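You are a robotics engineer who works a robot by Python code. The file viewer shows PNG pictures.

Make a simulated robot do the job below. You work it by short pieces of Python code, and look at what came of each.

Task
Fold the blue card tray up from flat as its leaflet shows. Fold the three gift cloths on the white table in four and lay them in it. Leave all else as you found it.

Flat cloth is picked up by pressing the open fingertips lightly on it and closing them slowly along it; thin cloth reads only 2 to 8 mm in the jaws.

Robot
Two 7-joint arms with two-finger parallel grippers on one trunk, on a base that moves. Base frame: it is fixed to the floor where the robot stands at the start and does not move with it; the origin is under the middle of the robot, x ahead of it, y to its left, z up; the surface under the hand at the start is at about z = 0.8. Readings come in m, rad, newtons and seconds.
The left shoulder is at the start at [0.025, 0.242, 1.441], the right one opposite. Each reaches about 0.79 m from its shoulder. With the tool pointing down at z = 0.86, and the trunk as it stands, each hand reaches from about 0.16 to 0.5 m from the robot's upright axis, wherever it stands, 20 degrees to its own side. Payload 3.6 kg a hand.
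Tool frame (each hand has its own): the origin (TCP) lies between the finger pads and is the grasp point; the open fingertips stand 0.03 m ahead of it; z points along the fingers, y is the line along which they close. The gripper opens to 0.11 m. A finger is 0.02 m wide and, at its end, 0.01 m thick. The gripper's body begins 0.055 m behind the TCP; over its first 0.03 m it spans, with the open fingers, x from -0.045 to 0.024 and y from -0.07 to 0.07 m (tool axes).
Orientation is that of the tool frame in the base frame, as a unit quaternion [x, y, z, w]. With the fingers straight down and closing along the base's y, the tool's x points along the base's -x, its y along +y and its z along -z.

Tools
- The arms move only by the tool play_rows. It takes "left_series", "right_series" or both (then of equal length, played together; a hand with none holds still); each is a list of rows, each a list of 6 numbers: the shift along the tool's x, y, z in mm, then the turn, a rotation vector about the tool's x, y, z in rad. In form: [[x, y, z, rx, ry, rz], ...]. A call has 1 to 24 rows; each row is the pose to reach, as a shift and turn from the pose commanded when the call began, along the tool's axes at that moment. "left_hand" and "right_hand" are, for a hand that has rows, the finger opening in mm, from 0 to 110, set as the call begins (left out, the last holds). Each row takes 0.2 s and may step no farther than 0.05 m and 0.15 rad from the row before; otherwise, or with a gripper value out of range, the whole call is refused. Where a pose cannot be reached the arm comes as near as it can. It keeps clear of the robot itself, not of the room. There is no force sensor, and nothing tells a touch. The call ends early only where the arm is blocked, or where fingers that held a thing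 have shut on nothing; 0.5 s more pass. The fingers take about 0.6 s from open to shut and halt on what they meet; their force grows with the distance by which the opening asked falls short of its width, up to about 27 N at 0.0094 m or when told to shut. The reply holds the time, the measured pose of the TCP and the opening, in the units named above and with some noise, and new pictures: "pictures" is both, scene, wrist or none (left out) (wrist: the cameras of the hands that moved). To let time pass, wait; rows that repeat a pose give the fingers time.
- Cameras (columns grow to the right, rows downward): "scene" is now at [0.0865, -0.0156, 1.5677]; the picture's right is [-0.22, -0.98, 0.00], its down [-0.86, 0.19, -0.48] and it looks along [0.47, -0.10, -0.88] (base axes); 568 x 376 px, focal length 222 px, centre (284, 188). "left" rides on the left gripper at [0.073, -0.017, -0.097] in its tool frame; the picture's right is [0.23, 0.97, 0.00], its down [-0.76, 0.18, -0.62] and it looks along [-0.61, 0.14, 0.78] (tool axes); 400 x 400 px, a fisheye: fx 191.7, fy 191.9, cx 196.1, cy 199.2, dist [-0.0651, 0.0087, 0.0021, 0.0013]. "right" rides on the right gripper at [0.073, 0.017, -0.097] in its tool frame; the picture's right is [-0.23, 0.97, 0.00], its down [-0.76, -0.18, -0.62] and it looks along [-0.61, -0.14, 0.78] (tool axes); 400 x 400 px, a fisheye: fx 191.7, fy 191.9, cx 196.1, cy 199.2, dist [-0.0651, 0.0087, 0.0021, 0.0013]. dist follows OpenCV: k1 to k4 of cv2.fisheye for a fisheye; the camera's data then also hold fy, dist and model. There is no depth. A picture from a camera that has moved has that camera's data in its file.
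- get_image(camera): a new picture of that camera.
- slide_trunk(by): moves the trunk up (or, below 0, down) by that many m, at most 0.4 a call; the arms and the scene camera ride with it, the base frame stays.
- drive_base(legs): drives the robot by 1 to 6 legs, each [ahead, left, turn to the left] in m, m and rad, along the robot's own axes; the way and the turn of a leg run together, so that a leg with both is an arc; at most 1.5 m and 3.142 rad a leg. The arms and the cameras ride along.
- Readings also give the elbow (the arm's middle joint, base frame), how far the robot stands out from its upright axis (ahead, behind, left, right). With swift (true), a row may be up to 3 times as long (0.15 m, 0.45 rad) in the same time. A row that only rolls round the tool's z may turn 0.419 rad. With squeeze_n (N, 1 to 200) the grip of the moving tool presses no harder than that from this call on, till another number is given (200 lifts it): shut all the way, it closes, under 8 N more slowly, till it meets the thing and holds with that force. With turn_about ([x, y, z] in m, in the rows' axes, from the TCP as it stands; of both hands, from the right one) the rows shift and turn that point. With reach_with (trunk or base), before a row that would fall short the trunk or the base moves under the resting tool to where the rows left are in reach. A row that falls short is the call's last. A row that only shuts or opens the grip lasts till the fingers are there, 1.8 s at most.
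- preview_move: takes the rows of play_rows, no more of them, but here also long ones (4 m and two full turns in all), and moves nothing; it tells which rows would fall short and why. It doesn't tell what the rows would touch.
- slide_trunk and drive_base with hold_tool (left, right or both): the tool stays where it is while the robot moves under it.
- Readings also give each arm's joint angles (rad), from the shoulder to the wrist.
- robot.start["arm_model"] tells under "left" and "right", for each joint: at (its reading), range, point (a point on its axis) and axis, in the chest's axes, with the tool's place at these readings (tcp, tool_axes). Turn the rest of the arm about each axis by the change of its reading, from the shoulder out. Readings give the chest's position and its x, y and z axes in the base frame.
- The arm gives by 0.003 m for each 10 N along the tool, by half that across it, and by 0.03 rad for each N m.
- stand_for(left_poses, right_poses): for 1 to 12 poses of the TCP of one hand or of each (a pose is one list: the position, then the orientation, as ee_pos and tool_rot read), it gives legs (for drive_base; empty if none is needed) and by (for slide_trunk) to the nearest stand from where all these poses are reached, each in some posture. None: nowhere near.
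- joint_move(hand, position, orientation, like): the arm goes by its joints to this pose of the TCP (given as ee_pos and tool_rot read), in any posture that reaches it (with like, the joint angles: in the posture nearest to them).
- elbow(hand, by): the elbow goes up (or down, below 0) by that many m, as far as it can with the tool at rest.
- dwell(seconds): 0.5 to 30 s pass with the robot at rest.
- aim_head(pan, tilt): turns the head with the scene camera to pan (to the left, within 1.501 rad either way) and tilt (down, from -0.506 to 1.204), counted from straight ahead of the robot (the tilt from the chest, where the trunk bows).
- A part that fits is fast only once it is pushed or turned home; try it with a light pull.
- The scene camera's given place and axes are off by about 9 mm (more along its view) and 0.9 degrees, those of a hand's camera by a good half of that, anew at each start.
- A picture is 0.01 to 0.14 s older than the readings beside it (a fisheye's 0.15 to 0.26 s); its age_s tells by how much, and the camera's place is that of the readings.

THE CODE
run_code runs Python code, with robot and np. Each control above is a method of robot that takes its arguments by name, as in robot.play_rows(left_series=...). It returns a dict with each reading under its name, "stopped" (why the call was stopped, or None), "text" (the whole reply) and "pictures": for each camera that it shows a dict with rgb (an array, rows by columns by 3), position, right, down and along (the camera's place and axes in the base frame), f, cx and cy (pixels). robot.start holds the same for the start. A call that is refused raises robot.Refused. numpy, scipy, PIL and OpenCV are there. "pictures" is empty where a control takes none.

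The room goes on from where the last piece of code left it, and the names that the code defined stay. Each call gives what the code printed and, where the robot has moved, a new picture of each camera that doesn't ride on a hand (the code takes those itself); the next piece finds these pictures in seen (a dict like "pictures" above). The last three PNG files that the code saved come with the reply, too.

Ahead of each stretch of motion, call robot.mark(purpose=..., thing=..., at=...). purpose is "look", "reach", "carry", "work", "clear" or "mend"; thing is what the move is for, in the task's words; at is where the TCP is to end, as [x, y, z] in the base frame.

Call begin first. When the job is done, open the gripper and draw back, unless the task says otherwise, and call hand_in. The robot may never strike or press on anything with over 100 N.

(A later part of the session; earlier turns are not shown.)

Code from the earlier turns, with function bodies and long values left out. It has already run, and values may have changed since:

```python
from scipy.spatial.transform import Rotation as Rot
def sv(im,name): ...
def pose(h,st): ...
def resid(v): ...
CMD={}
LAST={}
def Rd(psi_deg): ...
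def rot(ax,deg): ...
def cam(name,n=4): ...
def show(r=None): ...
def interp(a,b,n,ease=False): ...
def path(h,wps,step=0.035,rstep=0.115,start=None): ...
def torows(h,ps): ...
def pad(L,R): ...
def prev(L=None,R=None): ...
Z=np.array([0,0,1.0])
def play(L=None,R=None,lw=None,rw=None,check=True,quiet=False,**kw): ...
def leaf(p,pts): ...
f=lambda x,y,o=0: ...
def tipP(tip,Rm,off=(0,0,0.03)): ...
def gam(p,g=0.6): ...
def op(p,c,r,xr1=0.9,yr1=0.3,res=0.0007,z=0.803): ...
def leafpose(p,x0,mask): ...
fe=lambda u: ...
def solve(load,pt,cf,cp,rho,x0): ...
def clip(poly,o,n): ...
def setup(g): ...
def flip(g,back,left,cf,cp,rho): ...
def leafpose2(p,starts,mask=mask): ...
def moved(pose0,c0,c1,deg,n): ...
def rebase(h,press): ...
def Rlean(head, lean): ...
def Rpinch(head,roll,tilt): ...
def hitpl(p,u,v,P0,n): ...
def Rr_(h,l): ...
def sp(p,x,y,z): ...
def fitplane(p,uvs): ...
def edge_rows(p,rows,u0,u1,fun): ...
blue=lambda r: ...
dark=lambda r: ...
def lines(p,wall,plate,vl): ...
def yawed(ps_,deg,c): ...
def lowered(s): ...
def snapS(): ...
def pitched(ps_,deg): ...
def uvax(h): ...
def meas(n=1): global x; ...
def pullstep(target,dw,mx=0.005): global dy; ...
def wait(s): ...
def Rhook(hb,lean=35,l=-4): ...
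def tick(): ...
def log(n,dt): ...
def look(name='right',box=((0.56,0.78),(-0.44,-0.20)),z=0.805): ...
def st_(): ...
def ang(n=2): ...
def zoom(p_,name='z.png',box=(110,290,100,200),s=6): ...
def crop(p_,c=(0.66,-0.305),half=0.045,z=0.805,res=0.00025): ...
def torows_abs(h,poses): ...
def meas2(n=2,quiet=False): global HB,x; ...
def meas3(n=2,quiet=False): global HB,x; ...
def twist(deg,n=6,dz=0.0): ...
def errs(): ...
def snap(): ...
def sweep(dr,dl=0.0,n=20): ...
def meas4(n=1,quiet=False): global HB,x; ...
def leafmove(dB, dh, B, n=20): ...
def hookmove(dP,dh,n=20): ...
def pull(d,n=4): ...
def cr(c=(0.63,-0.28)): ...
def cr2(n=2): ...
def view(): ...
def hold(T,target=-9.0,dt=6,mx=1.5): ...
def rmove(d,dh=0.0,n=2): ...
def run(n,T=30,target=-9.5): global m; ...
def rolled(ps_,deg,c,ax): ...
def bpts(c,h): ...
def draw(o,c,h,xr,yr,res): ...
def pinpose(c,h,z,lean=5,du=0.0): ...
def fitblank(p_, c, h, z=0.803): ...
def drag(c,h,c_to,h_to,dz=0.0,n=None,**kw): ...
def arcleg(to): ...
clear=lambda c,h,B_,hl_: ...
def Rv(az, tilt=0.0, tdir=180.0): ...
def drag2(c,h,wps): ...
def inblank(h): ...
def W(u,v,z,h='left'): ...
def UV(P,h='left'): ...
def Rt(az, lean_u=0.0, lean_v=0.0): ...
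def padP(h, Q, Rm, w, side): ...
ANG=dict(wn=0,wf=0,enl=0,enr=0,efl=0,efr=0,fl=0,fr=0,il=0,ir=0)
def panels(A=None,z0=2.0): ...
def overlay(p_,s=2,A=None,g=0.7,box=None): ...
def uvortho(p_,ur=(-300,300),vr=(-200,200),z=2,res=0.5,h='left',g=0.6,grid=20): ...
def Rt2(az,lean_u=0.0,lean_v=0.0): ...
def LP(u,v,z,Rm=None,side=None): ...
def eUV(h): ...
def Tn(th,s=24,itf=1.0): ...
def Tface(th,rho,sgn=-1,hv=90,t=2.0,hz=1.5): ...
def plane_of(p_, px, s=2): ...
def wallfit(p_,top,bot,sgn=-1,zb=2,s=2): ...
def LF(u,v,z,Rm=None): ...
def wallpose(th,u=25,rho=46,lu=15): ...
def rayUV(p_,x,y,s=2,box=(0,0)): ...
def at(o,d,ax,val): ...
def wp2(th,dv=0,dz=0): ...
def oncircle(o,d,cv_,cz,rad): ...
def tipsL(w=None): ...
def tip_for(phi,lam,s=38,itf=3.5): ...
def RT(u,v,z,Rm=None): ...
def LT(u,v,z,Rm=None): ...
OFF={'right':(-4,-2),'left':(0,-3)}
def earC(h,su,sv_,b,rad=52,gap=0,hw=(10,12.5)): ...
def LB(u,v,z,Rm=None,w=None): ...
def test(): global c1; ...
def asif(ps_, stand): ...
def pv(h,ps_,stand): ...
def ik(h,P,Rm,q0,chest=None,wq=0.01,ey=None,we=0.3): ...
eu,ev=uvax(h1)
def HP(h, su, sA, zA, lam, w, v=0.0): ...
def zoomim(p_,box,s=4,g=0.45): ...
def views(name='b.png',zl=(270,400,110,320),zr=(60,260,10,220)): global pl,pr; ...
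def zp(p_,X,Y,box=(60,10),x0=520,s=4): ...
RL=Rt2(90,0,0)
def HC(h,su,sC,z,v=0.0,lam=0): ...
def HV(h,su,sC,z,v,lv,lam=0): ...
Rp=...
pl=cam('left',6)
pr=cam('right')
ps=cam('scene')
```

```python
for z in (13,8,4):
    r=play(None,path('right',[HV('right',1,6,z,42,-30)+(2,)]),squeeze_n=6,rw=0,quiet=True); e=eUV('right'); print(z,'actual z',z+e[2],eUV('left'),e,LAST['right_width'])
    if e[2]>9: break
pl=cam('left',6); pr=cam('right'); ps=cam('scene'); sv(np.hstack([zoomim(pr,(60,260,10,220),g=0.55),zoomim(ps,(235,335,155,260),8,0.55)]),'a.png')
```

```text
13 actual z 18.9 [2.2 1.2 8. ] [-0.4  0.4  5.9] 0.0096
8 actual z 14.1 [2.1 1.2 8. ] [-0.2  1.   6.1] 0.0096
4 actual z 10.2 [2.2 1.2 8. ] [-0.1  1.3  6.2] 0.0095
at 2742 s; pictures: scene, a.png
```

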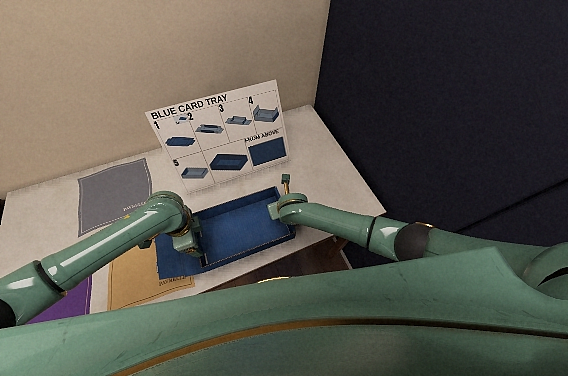

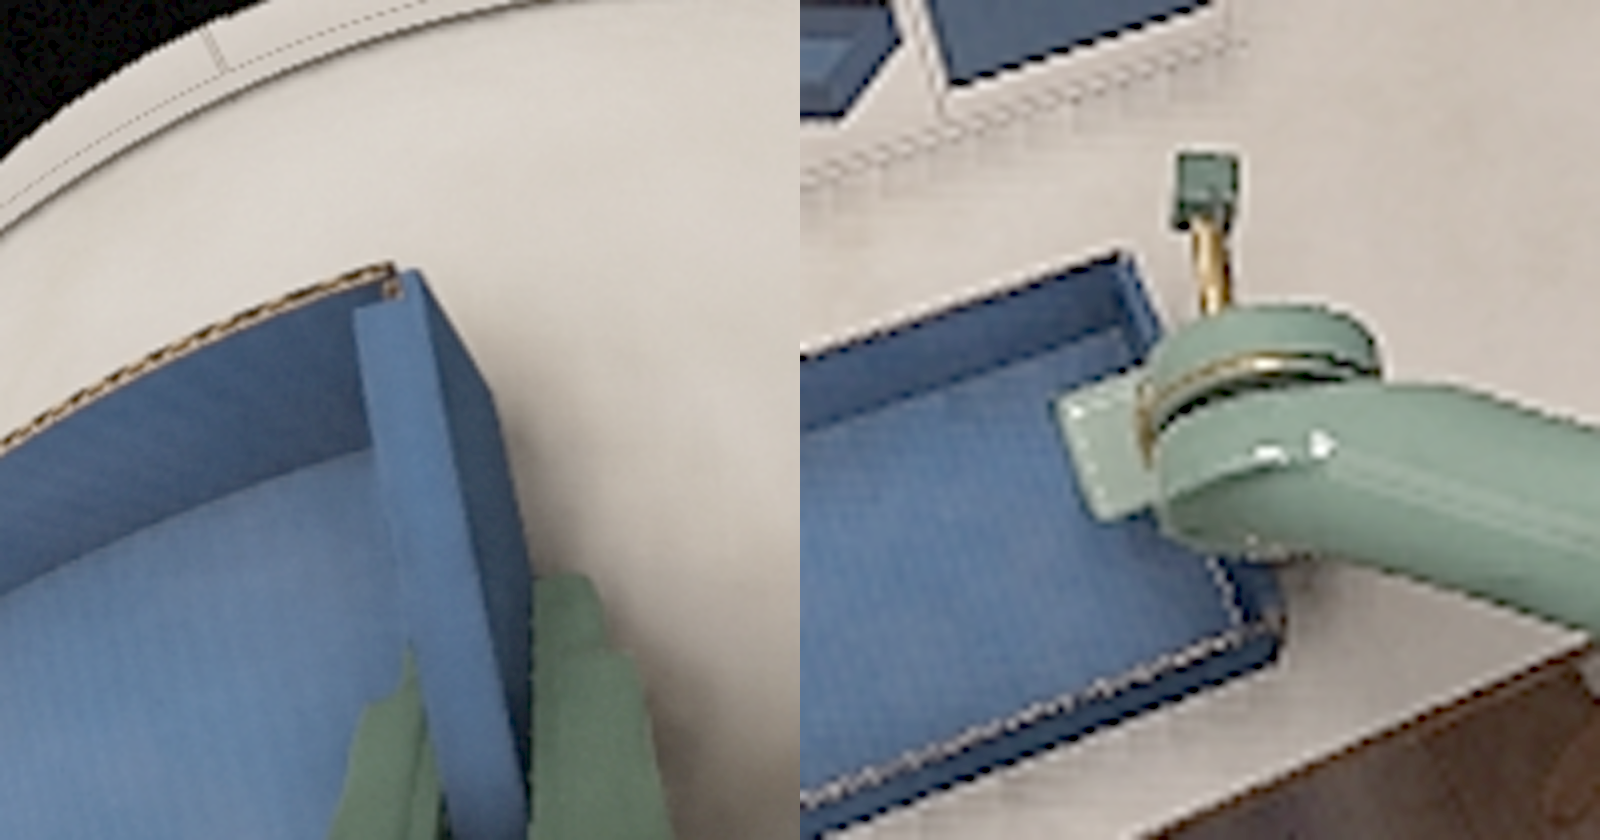

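```python
def rerr(h): return np.round(np.degrees(Rot.from_matrix(pose(h,LAST)[1]@CMD[h][1].T).as_rotvec()@np.array([eu,ev,Z]).T),1)
print(rerr('right'))
print(prev(None,path('right',[HV('right',1,6,11,46,-48)])))
for lv,v in ((-36,44),(-41,46),(-45,48)):
    r=play(None,path('right',[HV('right',1,6,10,v,lv)+(2,)]),quiet=True); e=eUV('right'); print(lv,eUV('left'),e,rerr('right'),LAST['right_width'])
    if e[2]>5 or abs(rerr('right')[0])>3: break
pl=cam('left',6); pr=cam('right'); ps=cam('scene'); sv(np.hstack([zoomim(pr,(60,260,40,250),g=0.55),zoomim(ps,(235,335,155,260),8,0.55)]),'a.png')
```

```text
[ 0.2 -0.2  0.6]
every row is in reach
-36 [2.3 1.2 7.9] [0.1 2.1 3.3] [-2.5 -0.   0.3] 0.0095
-41 [2.3 1.2 7.9] [-0.2  3.6  8.6] [-3.7 -0.9  0.6] 0.0098
at 2744 s; pictures: scene, a.png
```

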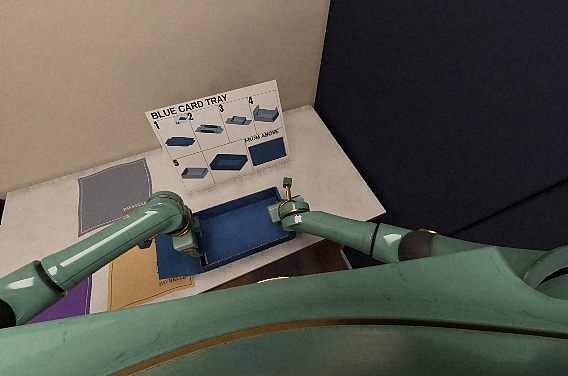

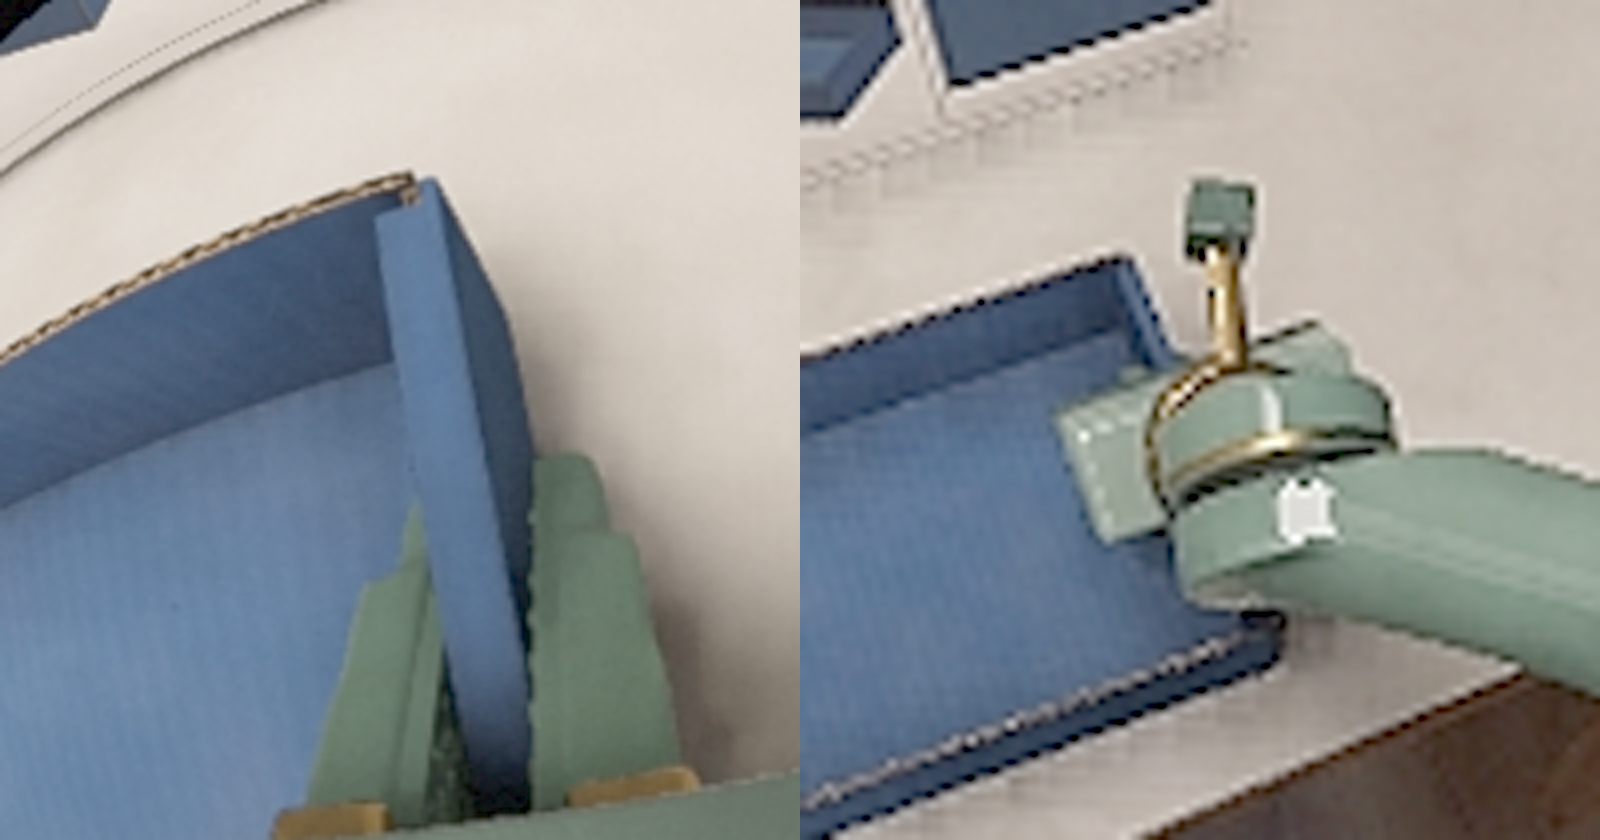

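```python
r=play(None,[CMD['right']]*3,rw=18,quiet=True); print(eUV('left'),eUV('right'),rerr('right'),LAST['right_width'])
r=play(None,path('right',[HV('right',1,7,17,44,-34)+(1,),HV('right',1,9,22,40,-27)+(1,)]),rw=24,quiet=True); print(eUV('left'),eUV('right'),rerr('right'),LAST['right_width'])
pl=cam('left',6); pr=cam('right'); ps=cam('scene'); sv(np.hstack([zoomim(pr,(60,260,40,250),g=0.55),zoomim(ps,(235,335,155,260),8,0.55)]),'a.png')
```

```text
[2.3 1.2 7.9] [-1.3  3.6 10.1] [-3.   0.2  1.1] 0.0176
[2.3 1.2 7.9] [-0.3  0.3 -0.4] [ 0.4 -0.1  0.2] 0.0236
at 2746 s; pictures: scene, a.png
```

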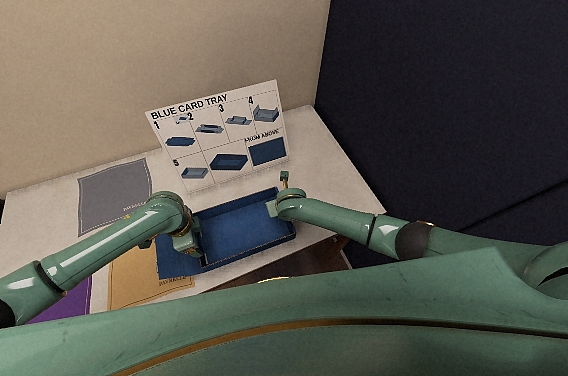

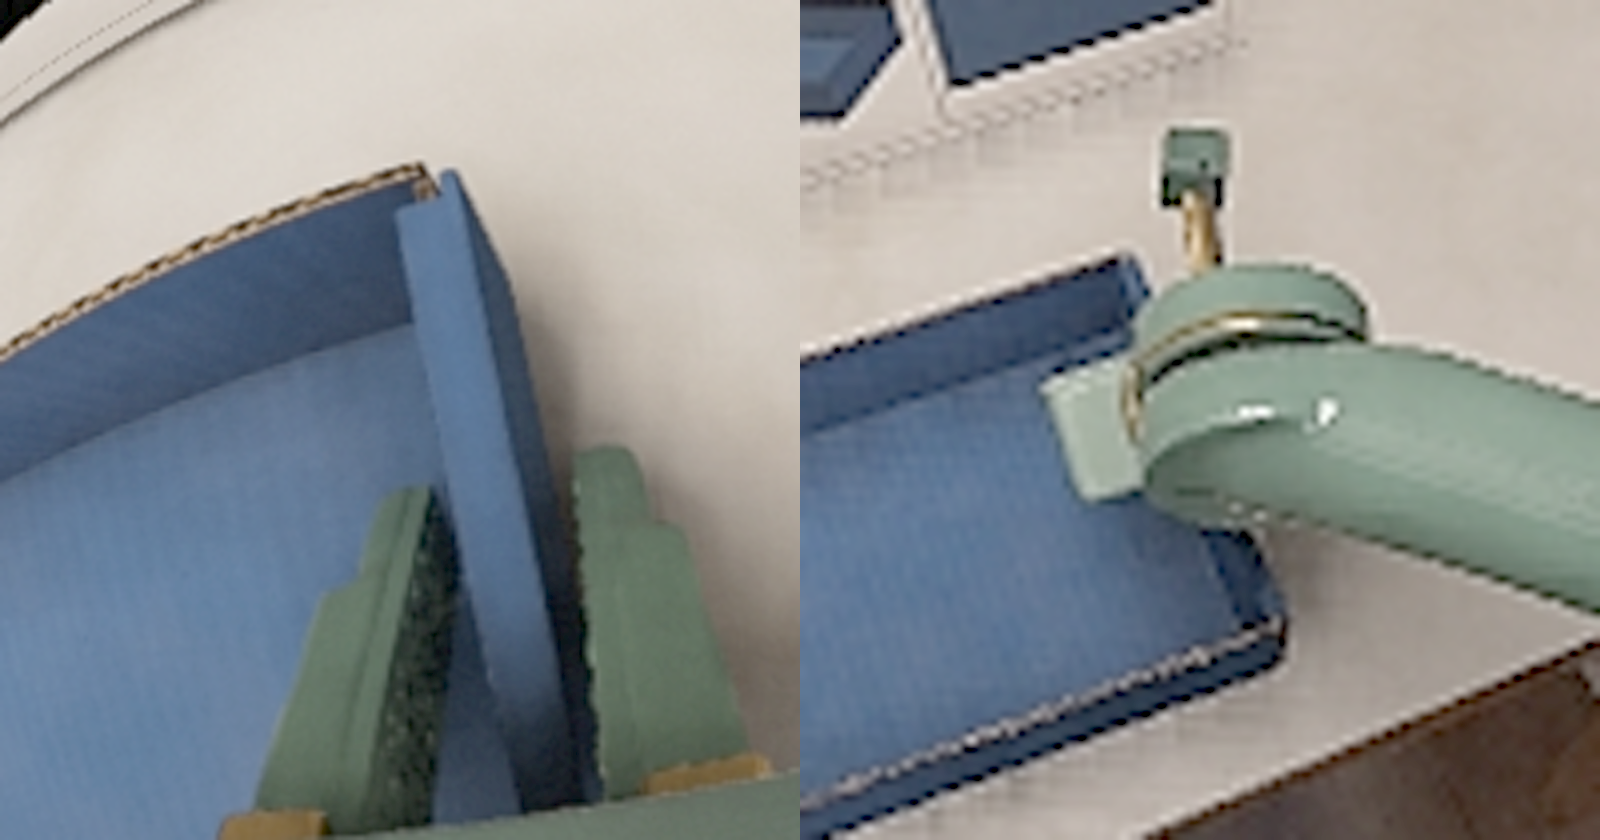

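```python
RR=Rt2(0,8,-4)
P0,R0=CMD['right']
Rp=path('right',[(P0-0.062*R0[:,2],R0,2),(RT(110,8,88,Rt2(0,4,-16)),Rt2(0,4,-16)),(RT(55,10,60),RR),(RT(50,10,14),RR,2),(RT(50,10,-2),RR,2)])
robot.mark(purpose='clear',thing='blue card tray, right inner wall',at=list(Rp[-1][0]))
Rm=Rt2(60,-6,0)
Lp=path('left',[(CMD['left'][0],None,4),(LT(-152,2,66),RL,1),(LT(-165,0,105),RL,2),(LT(-205,0,112,Rm),Rm)],rstep=0.14)
print(len(Lp),len(Rp),prev(Lp,Rp))
r=play(Lp,Rp,squeeze_n=200,quiet=True); print(eUV('left'),eUV('right'))
ANG['wn']=ANG['wf']=87; ANG['fl']=35; ANG['enl']=ANG['efl']=78
pl=cam('left',6); pr=cam('right',6); ps=cam('scene'); sv(np.hstack([overlay(pl,2),overlay(pr,2)]),'b.png'); sv(np.hstack([zoomim(pr,(200,400,60,270),g=0.55),zoomim(ps,(235,335,155,260),8,0.55)]),'a.png')
```

```text
11 10 every row is in reach
[-0.3 -0.7  0.1] [-1.   1.4  5.6]
at 2749 s; pictures: scene, b.png, a.png
```

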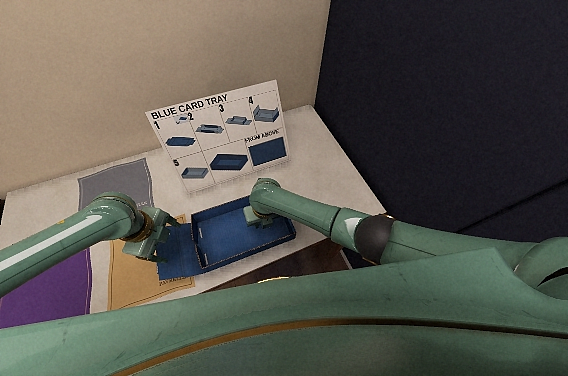

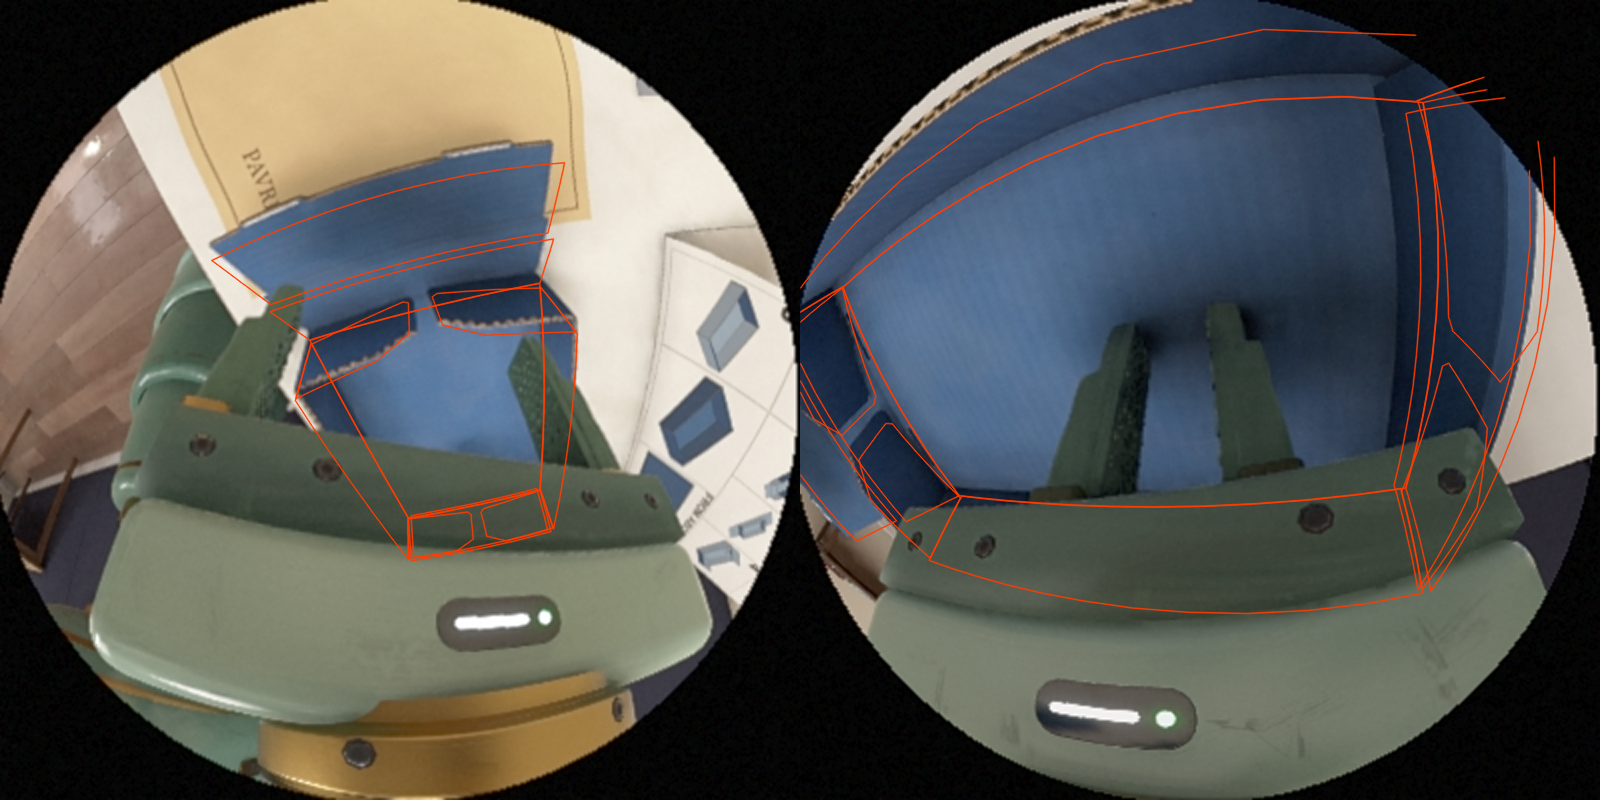

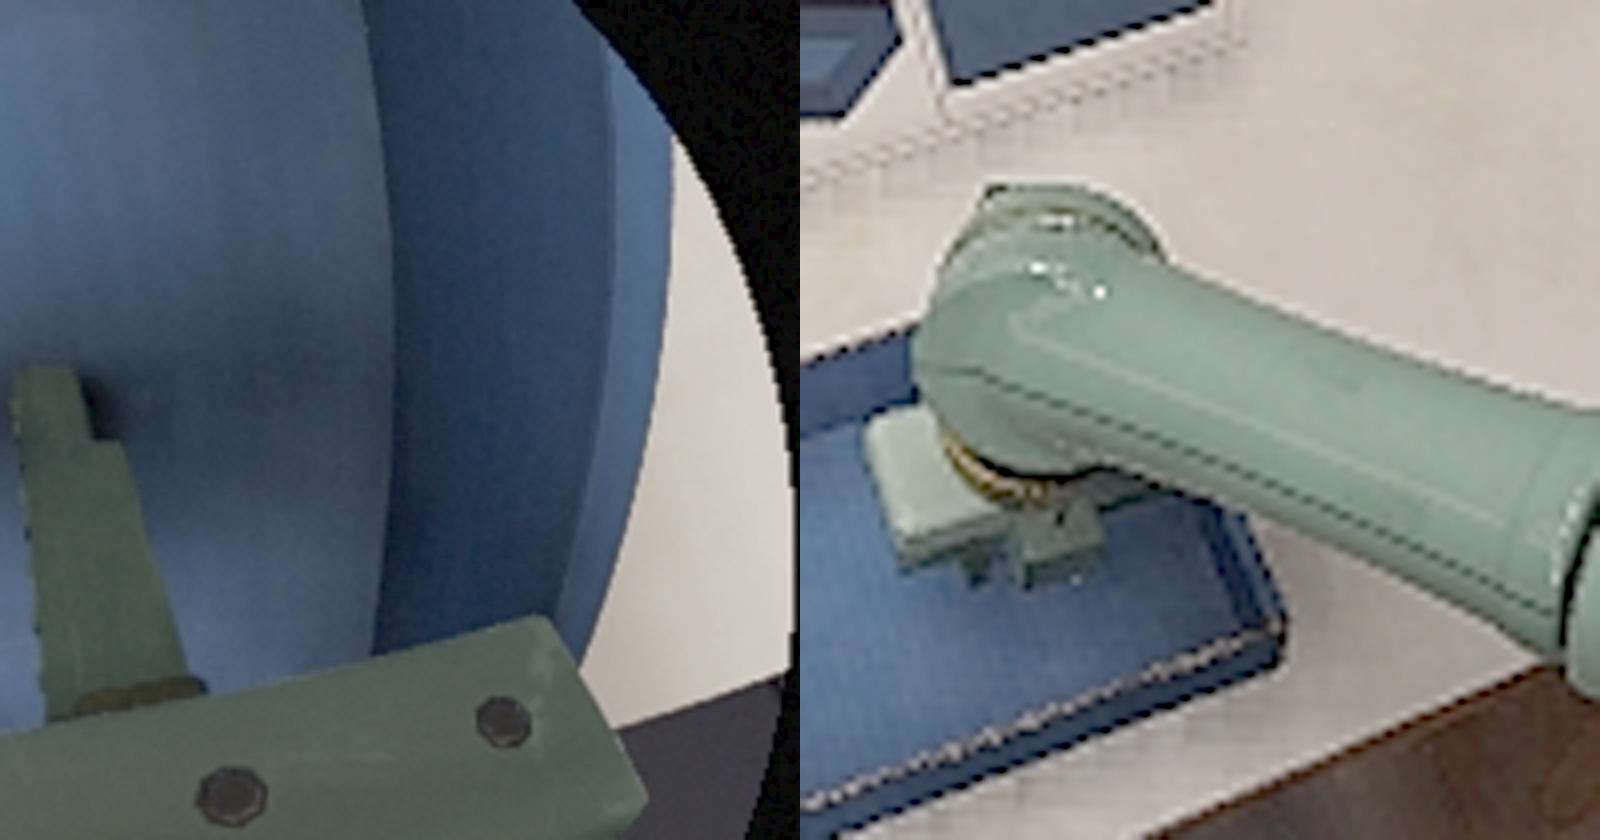

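```python
OFF['left']=(-3.5,3); ANG['fl']=30; ANG['wn']=ANG['wf']=88
Rm=Rt2(25,-20,0)
Lp=path('left',[(LT(-290,2,100,Rm),Rm),HP('left',-1,-134,52,30,50)],rstep=0.14)
robot.mark(purpose='reach',thing='blue card tray, left inner wall',at=list(Lp[-1][0]))
r=play(Lp,lw=50,quiet=True); print(eUV('left'),eUV('right'))
pl=cam('left',6); pr=cam('right',6); sv(np.hstack([overlay(pl,2),overlay(pr,2)]),'b.png')
```

```text
[-0.5 -0.3  0.1] [-1.   1.5  5.6]
at 2751 s; pictures: scene, b.png
```

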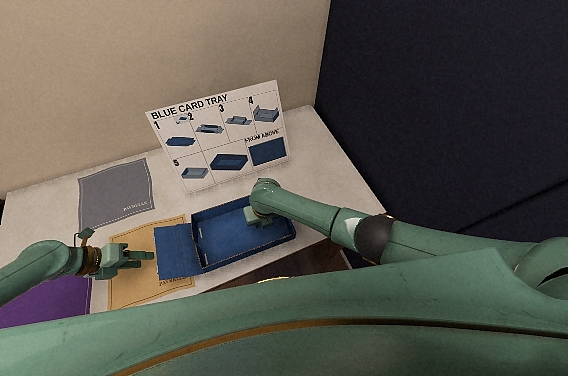

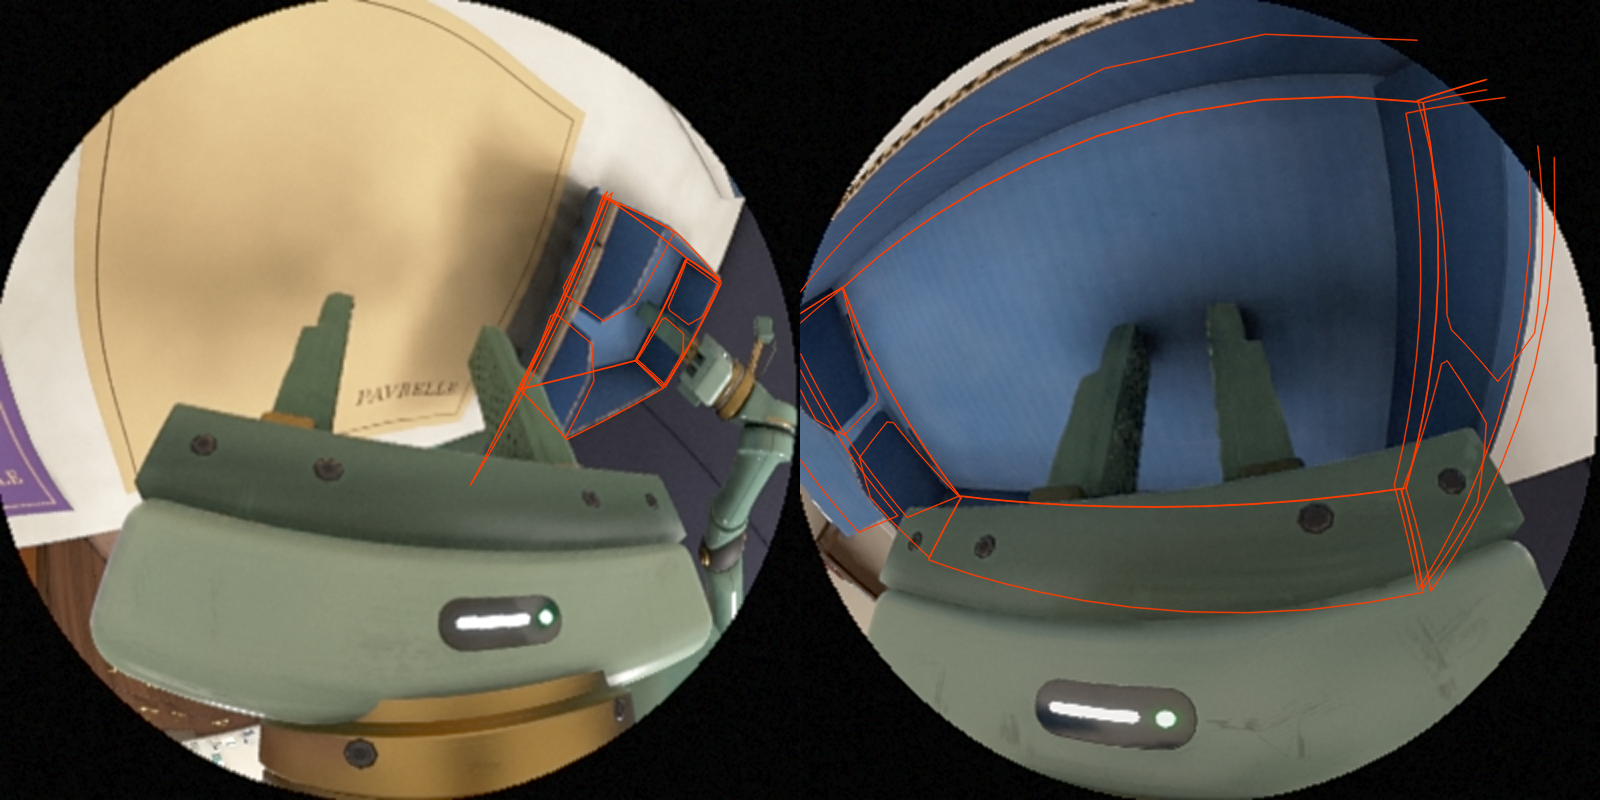

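```python
robot.mark(purpose='work',thing='blue card tray, left inner wall',at=list(HP('left',-1,42,34,3,50)[0]))
r=play(path('left',[HP('left',-1,s,z,30,50)+(1,) for s,z in ((-114,52),(-100,69),(-84,85))]),quiet=True); e=eUV('left'); print(e,eUV('right'))
if abs(e).max()<3:
    r=play(path('left',[HP('left',-1,s,z,l,50)+(1,) for s,z,l in ((-57,101,30),(-24,109,29),(2,105,28))],step=0.04),quiet=True); print(eUV('left'),eUV('right'))
ANG['fl']=82; ANG['il']=36; ANG['enl']=ANG['efl']=85
pl=cam('left',6); pr=cam('right',6); sv(np.hstack([overlay(pl,2),overlay(pr,2)]),'b.png'); sv(np.hstack([zoomim(pl,(140,340,10,220),g=0.55),zoomim(pr,(0,130,110,320))]),'a.png')
```

```text
[ 0.  -0.1  0.2] [-1.   1.5  5.6]
[-0.8  0.5  0.1] [-1.1  1.5  5.6]
at 2753 s; pictures: scene, b.png, a.png
```

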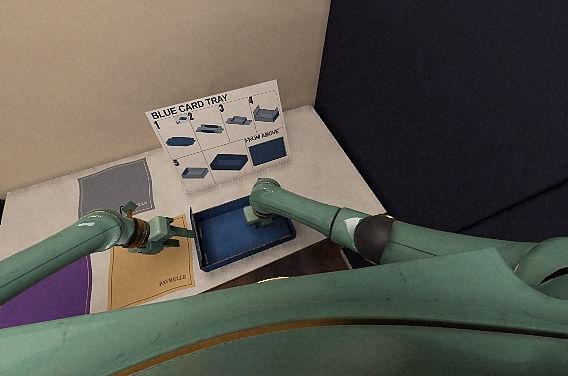

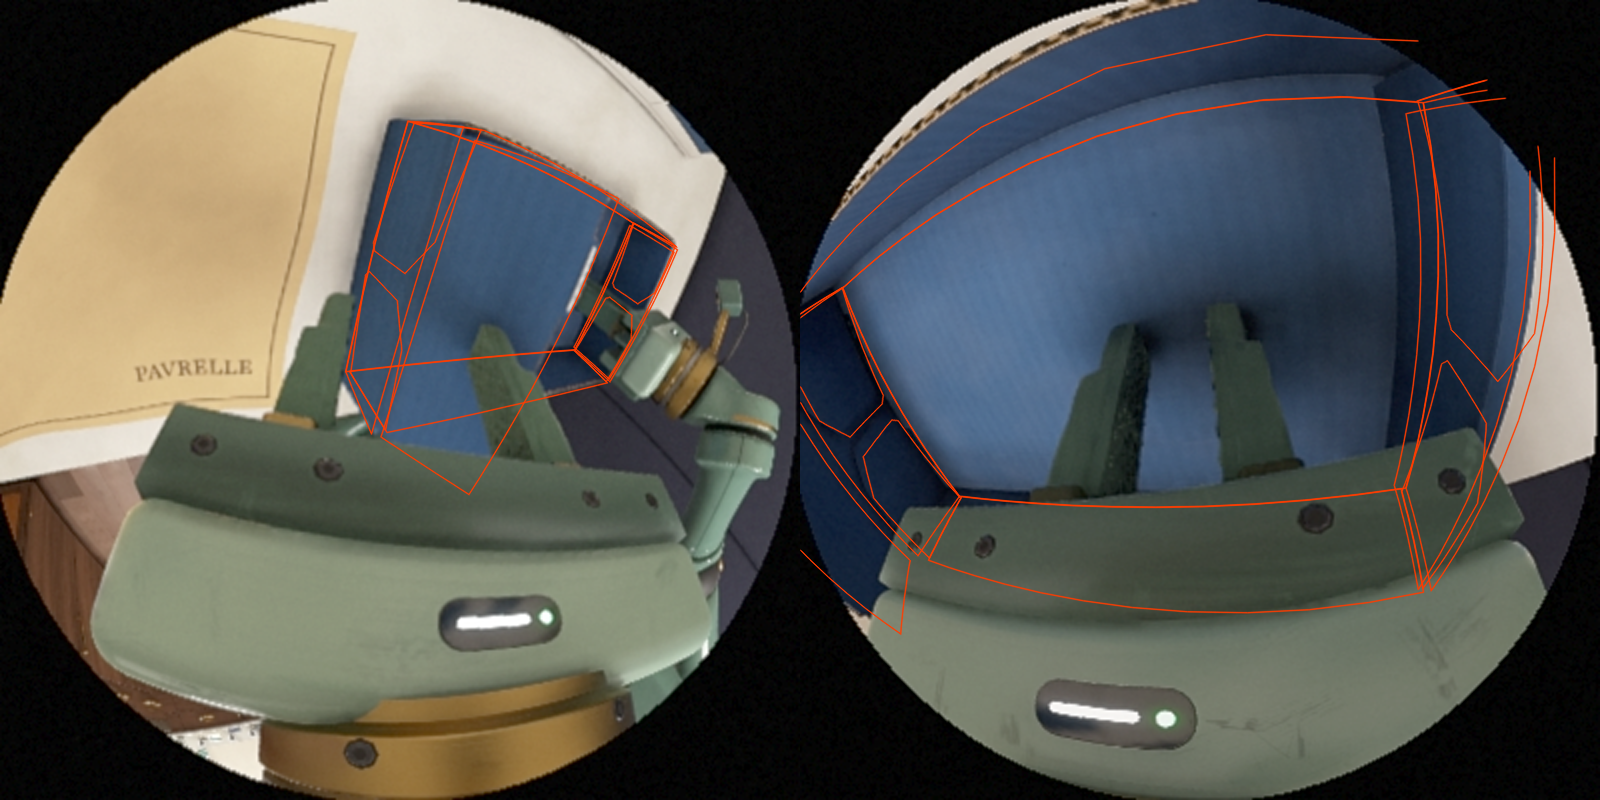

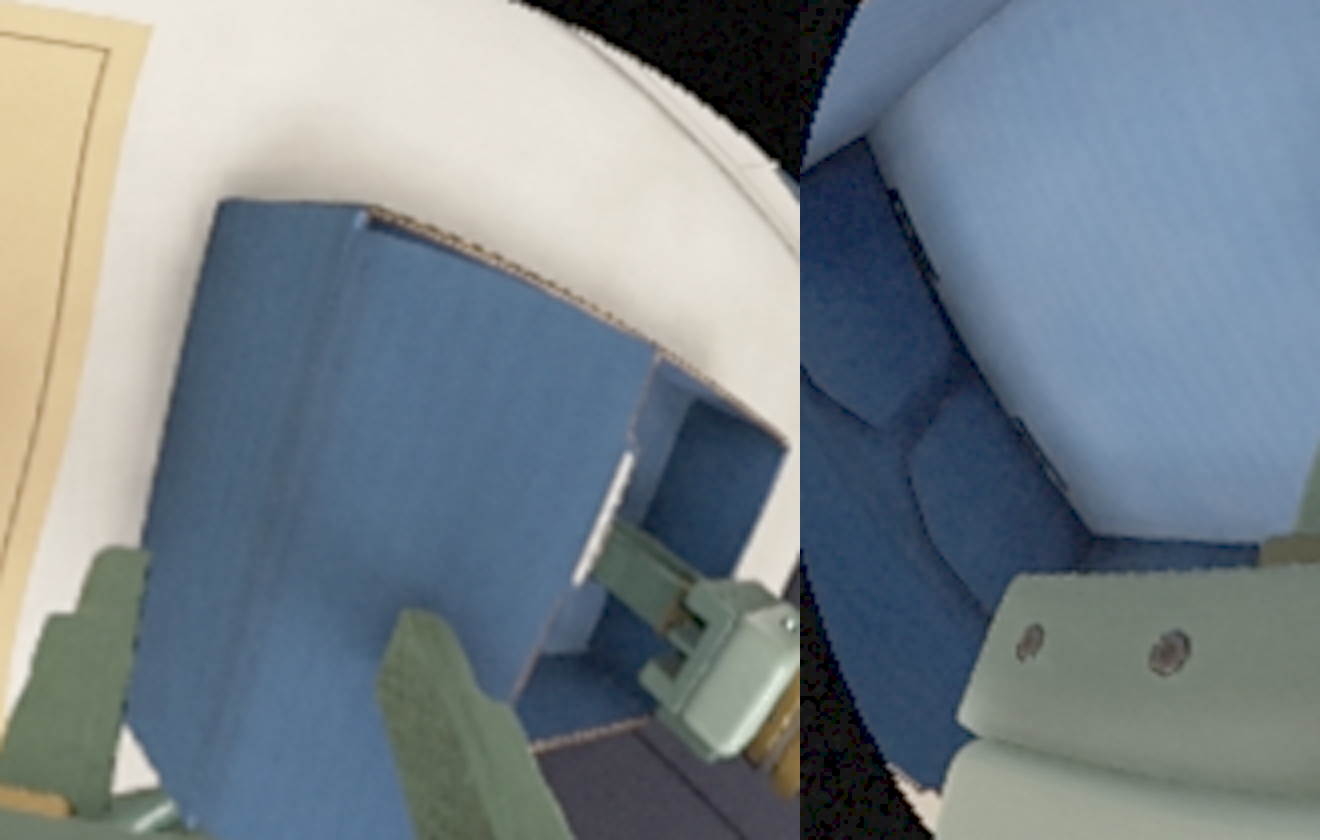

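```python
for X,Y in ((220,203),(172,400),(128,712)): print(at(*rayUV(pl,X,Y,4,(140,10)),2,0.5))
print('top',at(*rayUV(pl,358,212,4,(140,10)),2,62))
```

```text
[-156.6   84.1    0.5]
[-155.4   22.3    0.5]
[-146.6  -92.2    0.5]
top [-157.3   86.6   62. ]
at 2753 s; pictures: none, as the robot has not moved
```

```python
OFF['left']=(-5,0)
for grp in (((15,95,28),(24,81,28),(29,71,28)),((32,62,27),(34,55,22)),((37,47,15),(40,40,8),(43,33,2))):
    r=play(path('left',[HP('left',-1,s,z,l,50)+(1,) for s,z,l in grp],rstep=0.145),quiet=True); e=eUV('left'); print(grp[-1],e,eUV('right'),LAST['left_width'])
    if e[2]>4: break
ANG['fl']=87; ANG['il']=135; ANG['enl']=ANG['efl']=88
pl=cam('left',6); pr=cam('right',6); sv(np.hstack([overlay(pl,2),overlay(pr,2)]),'b.png'); sv(np.hstack([zoomim(pl,(140,340,10,220),g=0.55),zoomim(pr,(0,130,110,320))]),'a.png')
```

```text
(29, 71, 28) [0.6 1.2 2. ] [-1.   1.5  5.6] 0.0503
(34, 55, 22) [0.1 0.1 1.3] [-0.9  1.5  5.6] 0.05
(43, 33, 2) [1.  0.6 2. ] [-1.   1.5  5.6] 0.05
at 2756 s; pictures: scene, b.png, a.png
```

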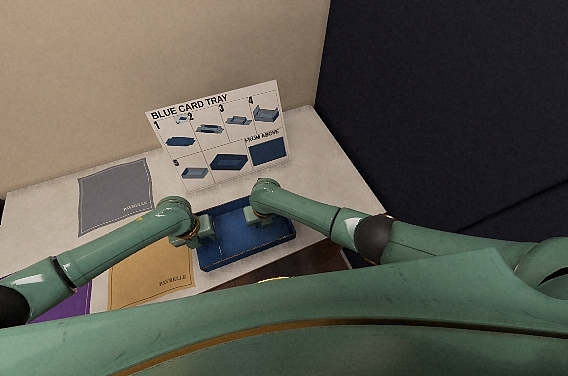

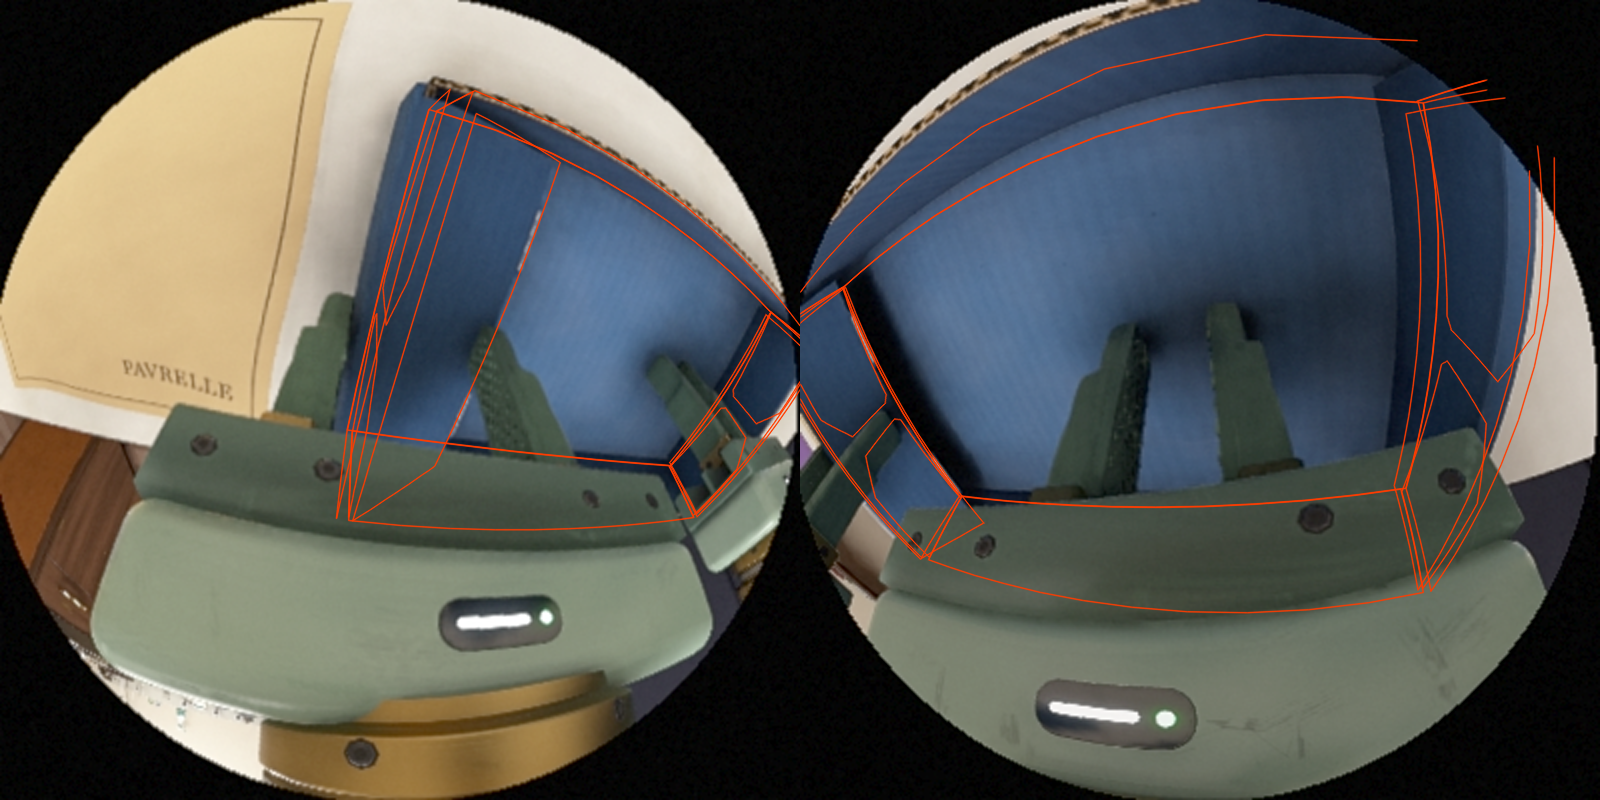

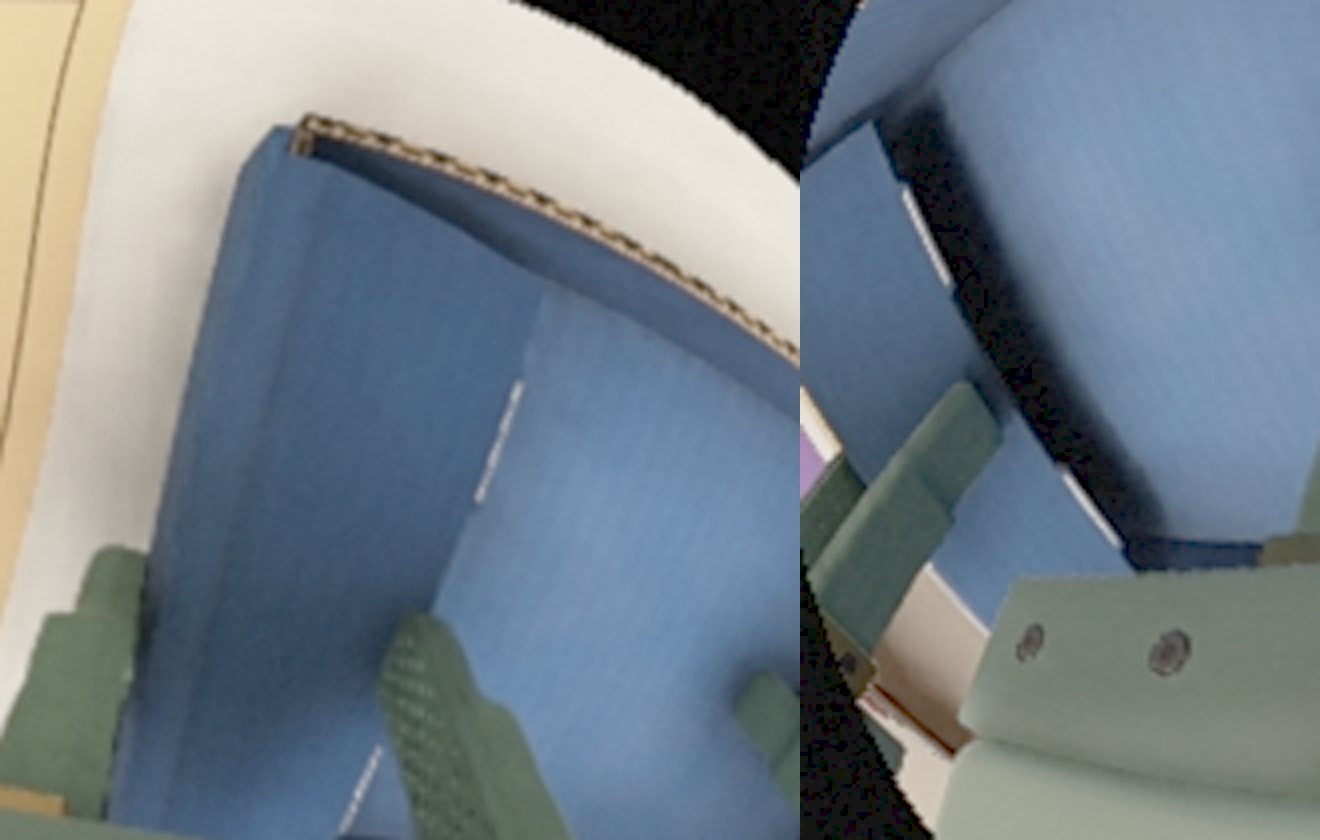

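```python
Lp=path('left',[HV('left',-1,15,29,12,-7,1)+(1,),HV('left',-1,13,25,24,-14)+(1,),HV('left',-1,12.5,23,34,-21)+(1,),HV('left',-1,12,23,42,-27)+(1,)],rstep=0.145)
r=play(Lp,lw=32,quiet=True); print(eUV('left'),eUV('right'),LAST['left_width'])
r=play(path('left',[HV('left',-1,8,23,42,-27)+(1,),HV('left',-1,4.5,23.5,42,-27)+(1,),HV('left',-1,2.5,23.5,42,-27)+(3,)]),lw=0,squeeze_n=22,quiet=True); print(eUV('left'),eUV('right'),LAST['left_width'])
ANG['fl']=90; ANG['il']=180; ANG['enl']=ANG['efl']=90
pl=cam('left',6); pr=cam('right',6); sv(np.hstack([zoomim(pl,(140,340,10,220),g=0.55),zoomim(pr,(0,130,110,320))]),'a.png')
```

```text
[ 0.1 -1.   1.3] [-0.9  2.6  5.4] 0.033
[ 3.3 -0.   1. ] [-0.8  2.5  5.4] 0.022
at 2759 s; pictures: scene, a.png
```

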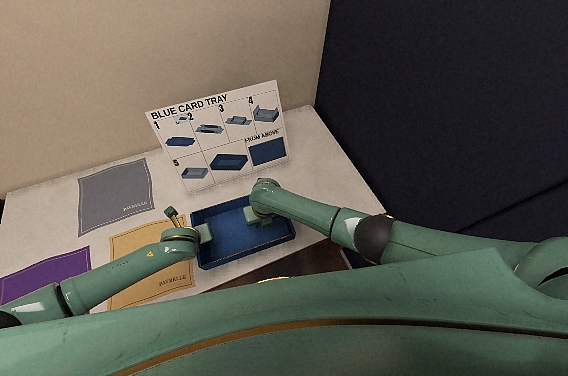

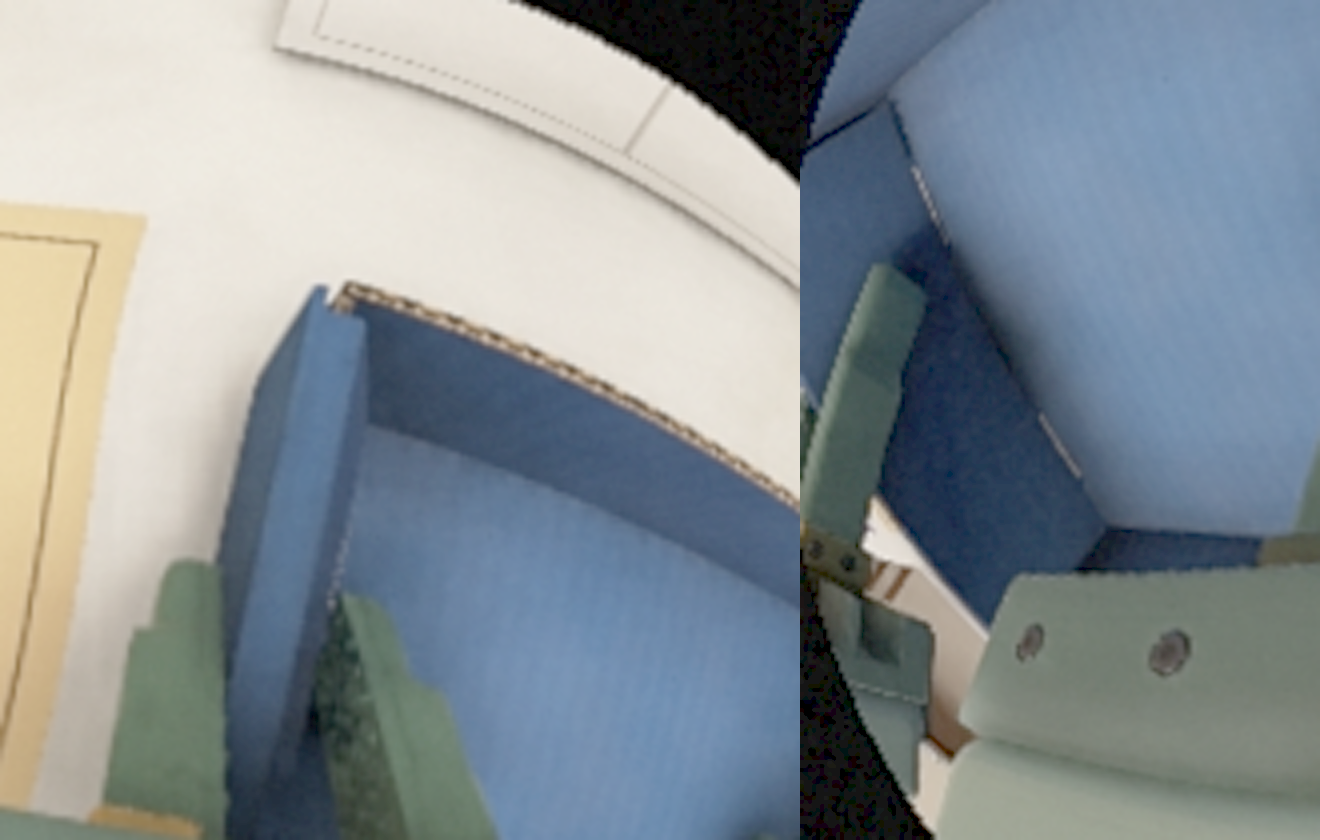

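```python
ps=cam('scene');pl=cam('left');pr=cam('right')
show()
sv(zoomim(ps,(0,568,0,376),2,0.6),'a.png')
sv(zoomim(pl,(0,400,0,400),2,0.5),'b.png')
sv(zoomim(pr,(0,400,0,400),2,0.5),'c.png')
print(eUV('left'),rerr('left'),eUV('right'))
```

```text
left [0.455  0.0705 0.8512] err mm [ 0.1 -3.3  1. ] rot err [-0.023 -0.002 -0.003] w 0.022 elbow [0.2571, 0.3019, 1.155] q [0.321, 0.67, -1.211, 1.653, 0.38, -1.216, -1.353]
right [ 0.4449 -0.1296  0.836 ] err mm [2.5 0.9 5.4] rot err [-0.013 -0.003 -0.   ] w 0.0236 elbow [0.222, -0.3212, 1.132] q [0.494, -0.033, -1.045, 0.981, 0.848, -1.353, -2.114]
t 2758.9 stopped None base [0.0783, -0.0882, -0.163] out [0.46, 0.31, 0.49, 0.3] chest [0.0832, -0.0889, 1.4023]
[ 3.3 -0.   1. ] [ 0.  -1.3 -0.2] [-0.8  2.5  5.4]
at 2759 s; pictures: a.png, b.png, c.png
```

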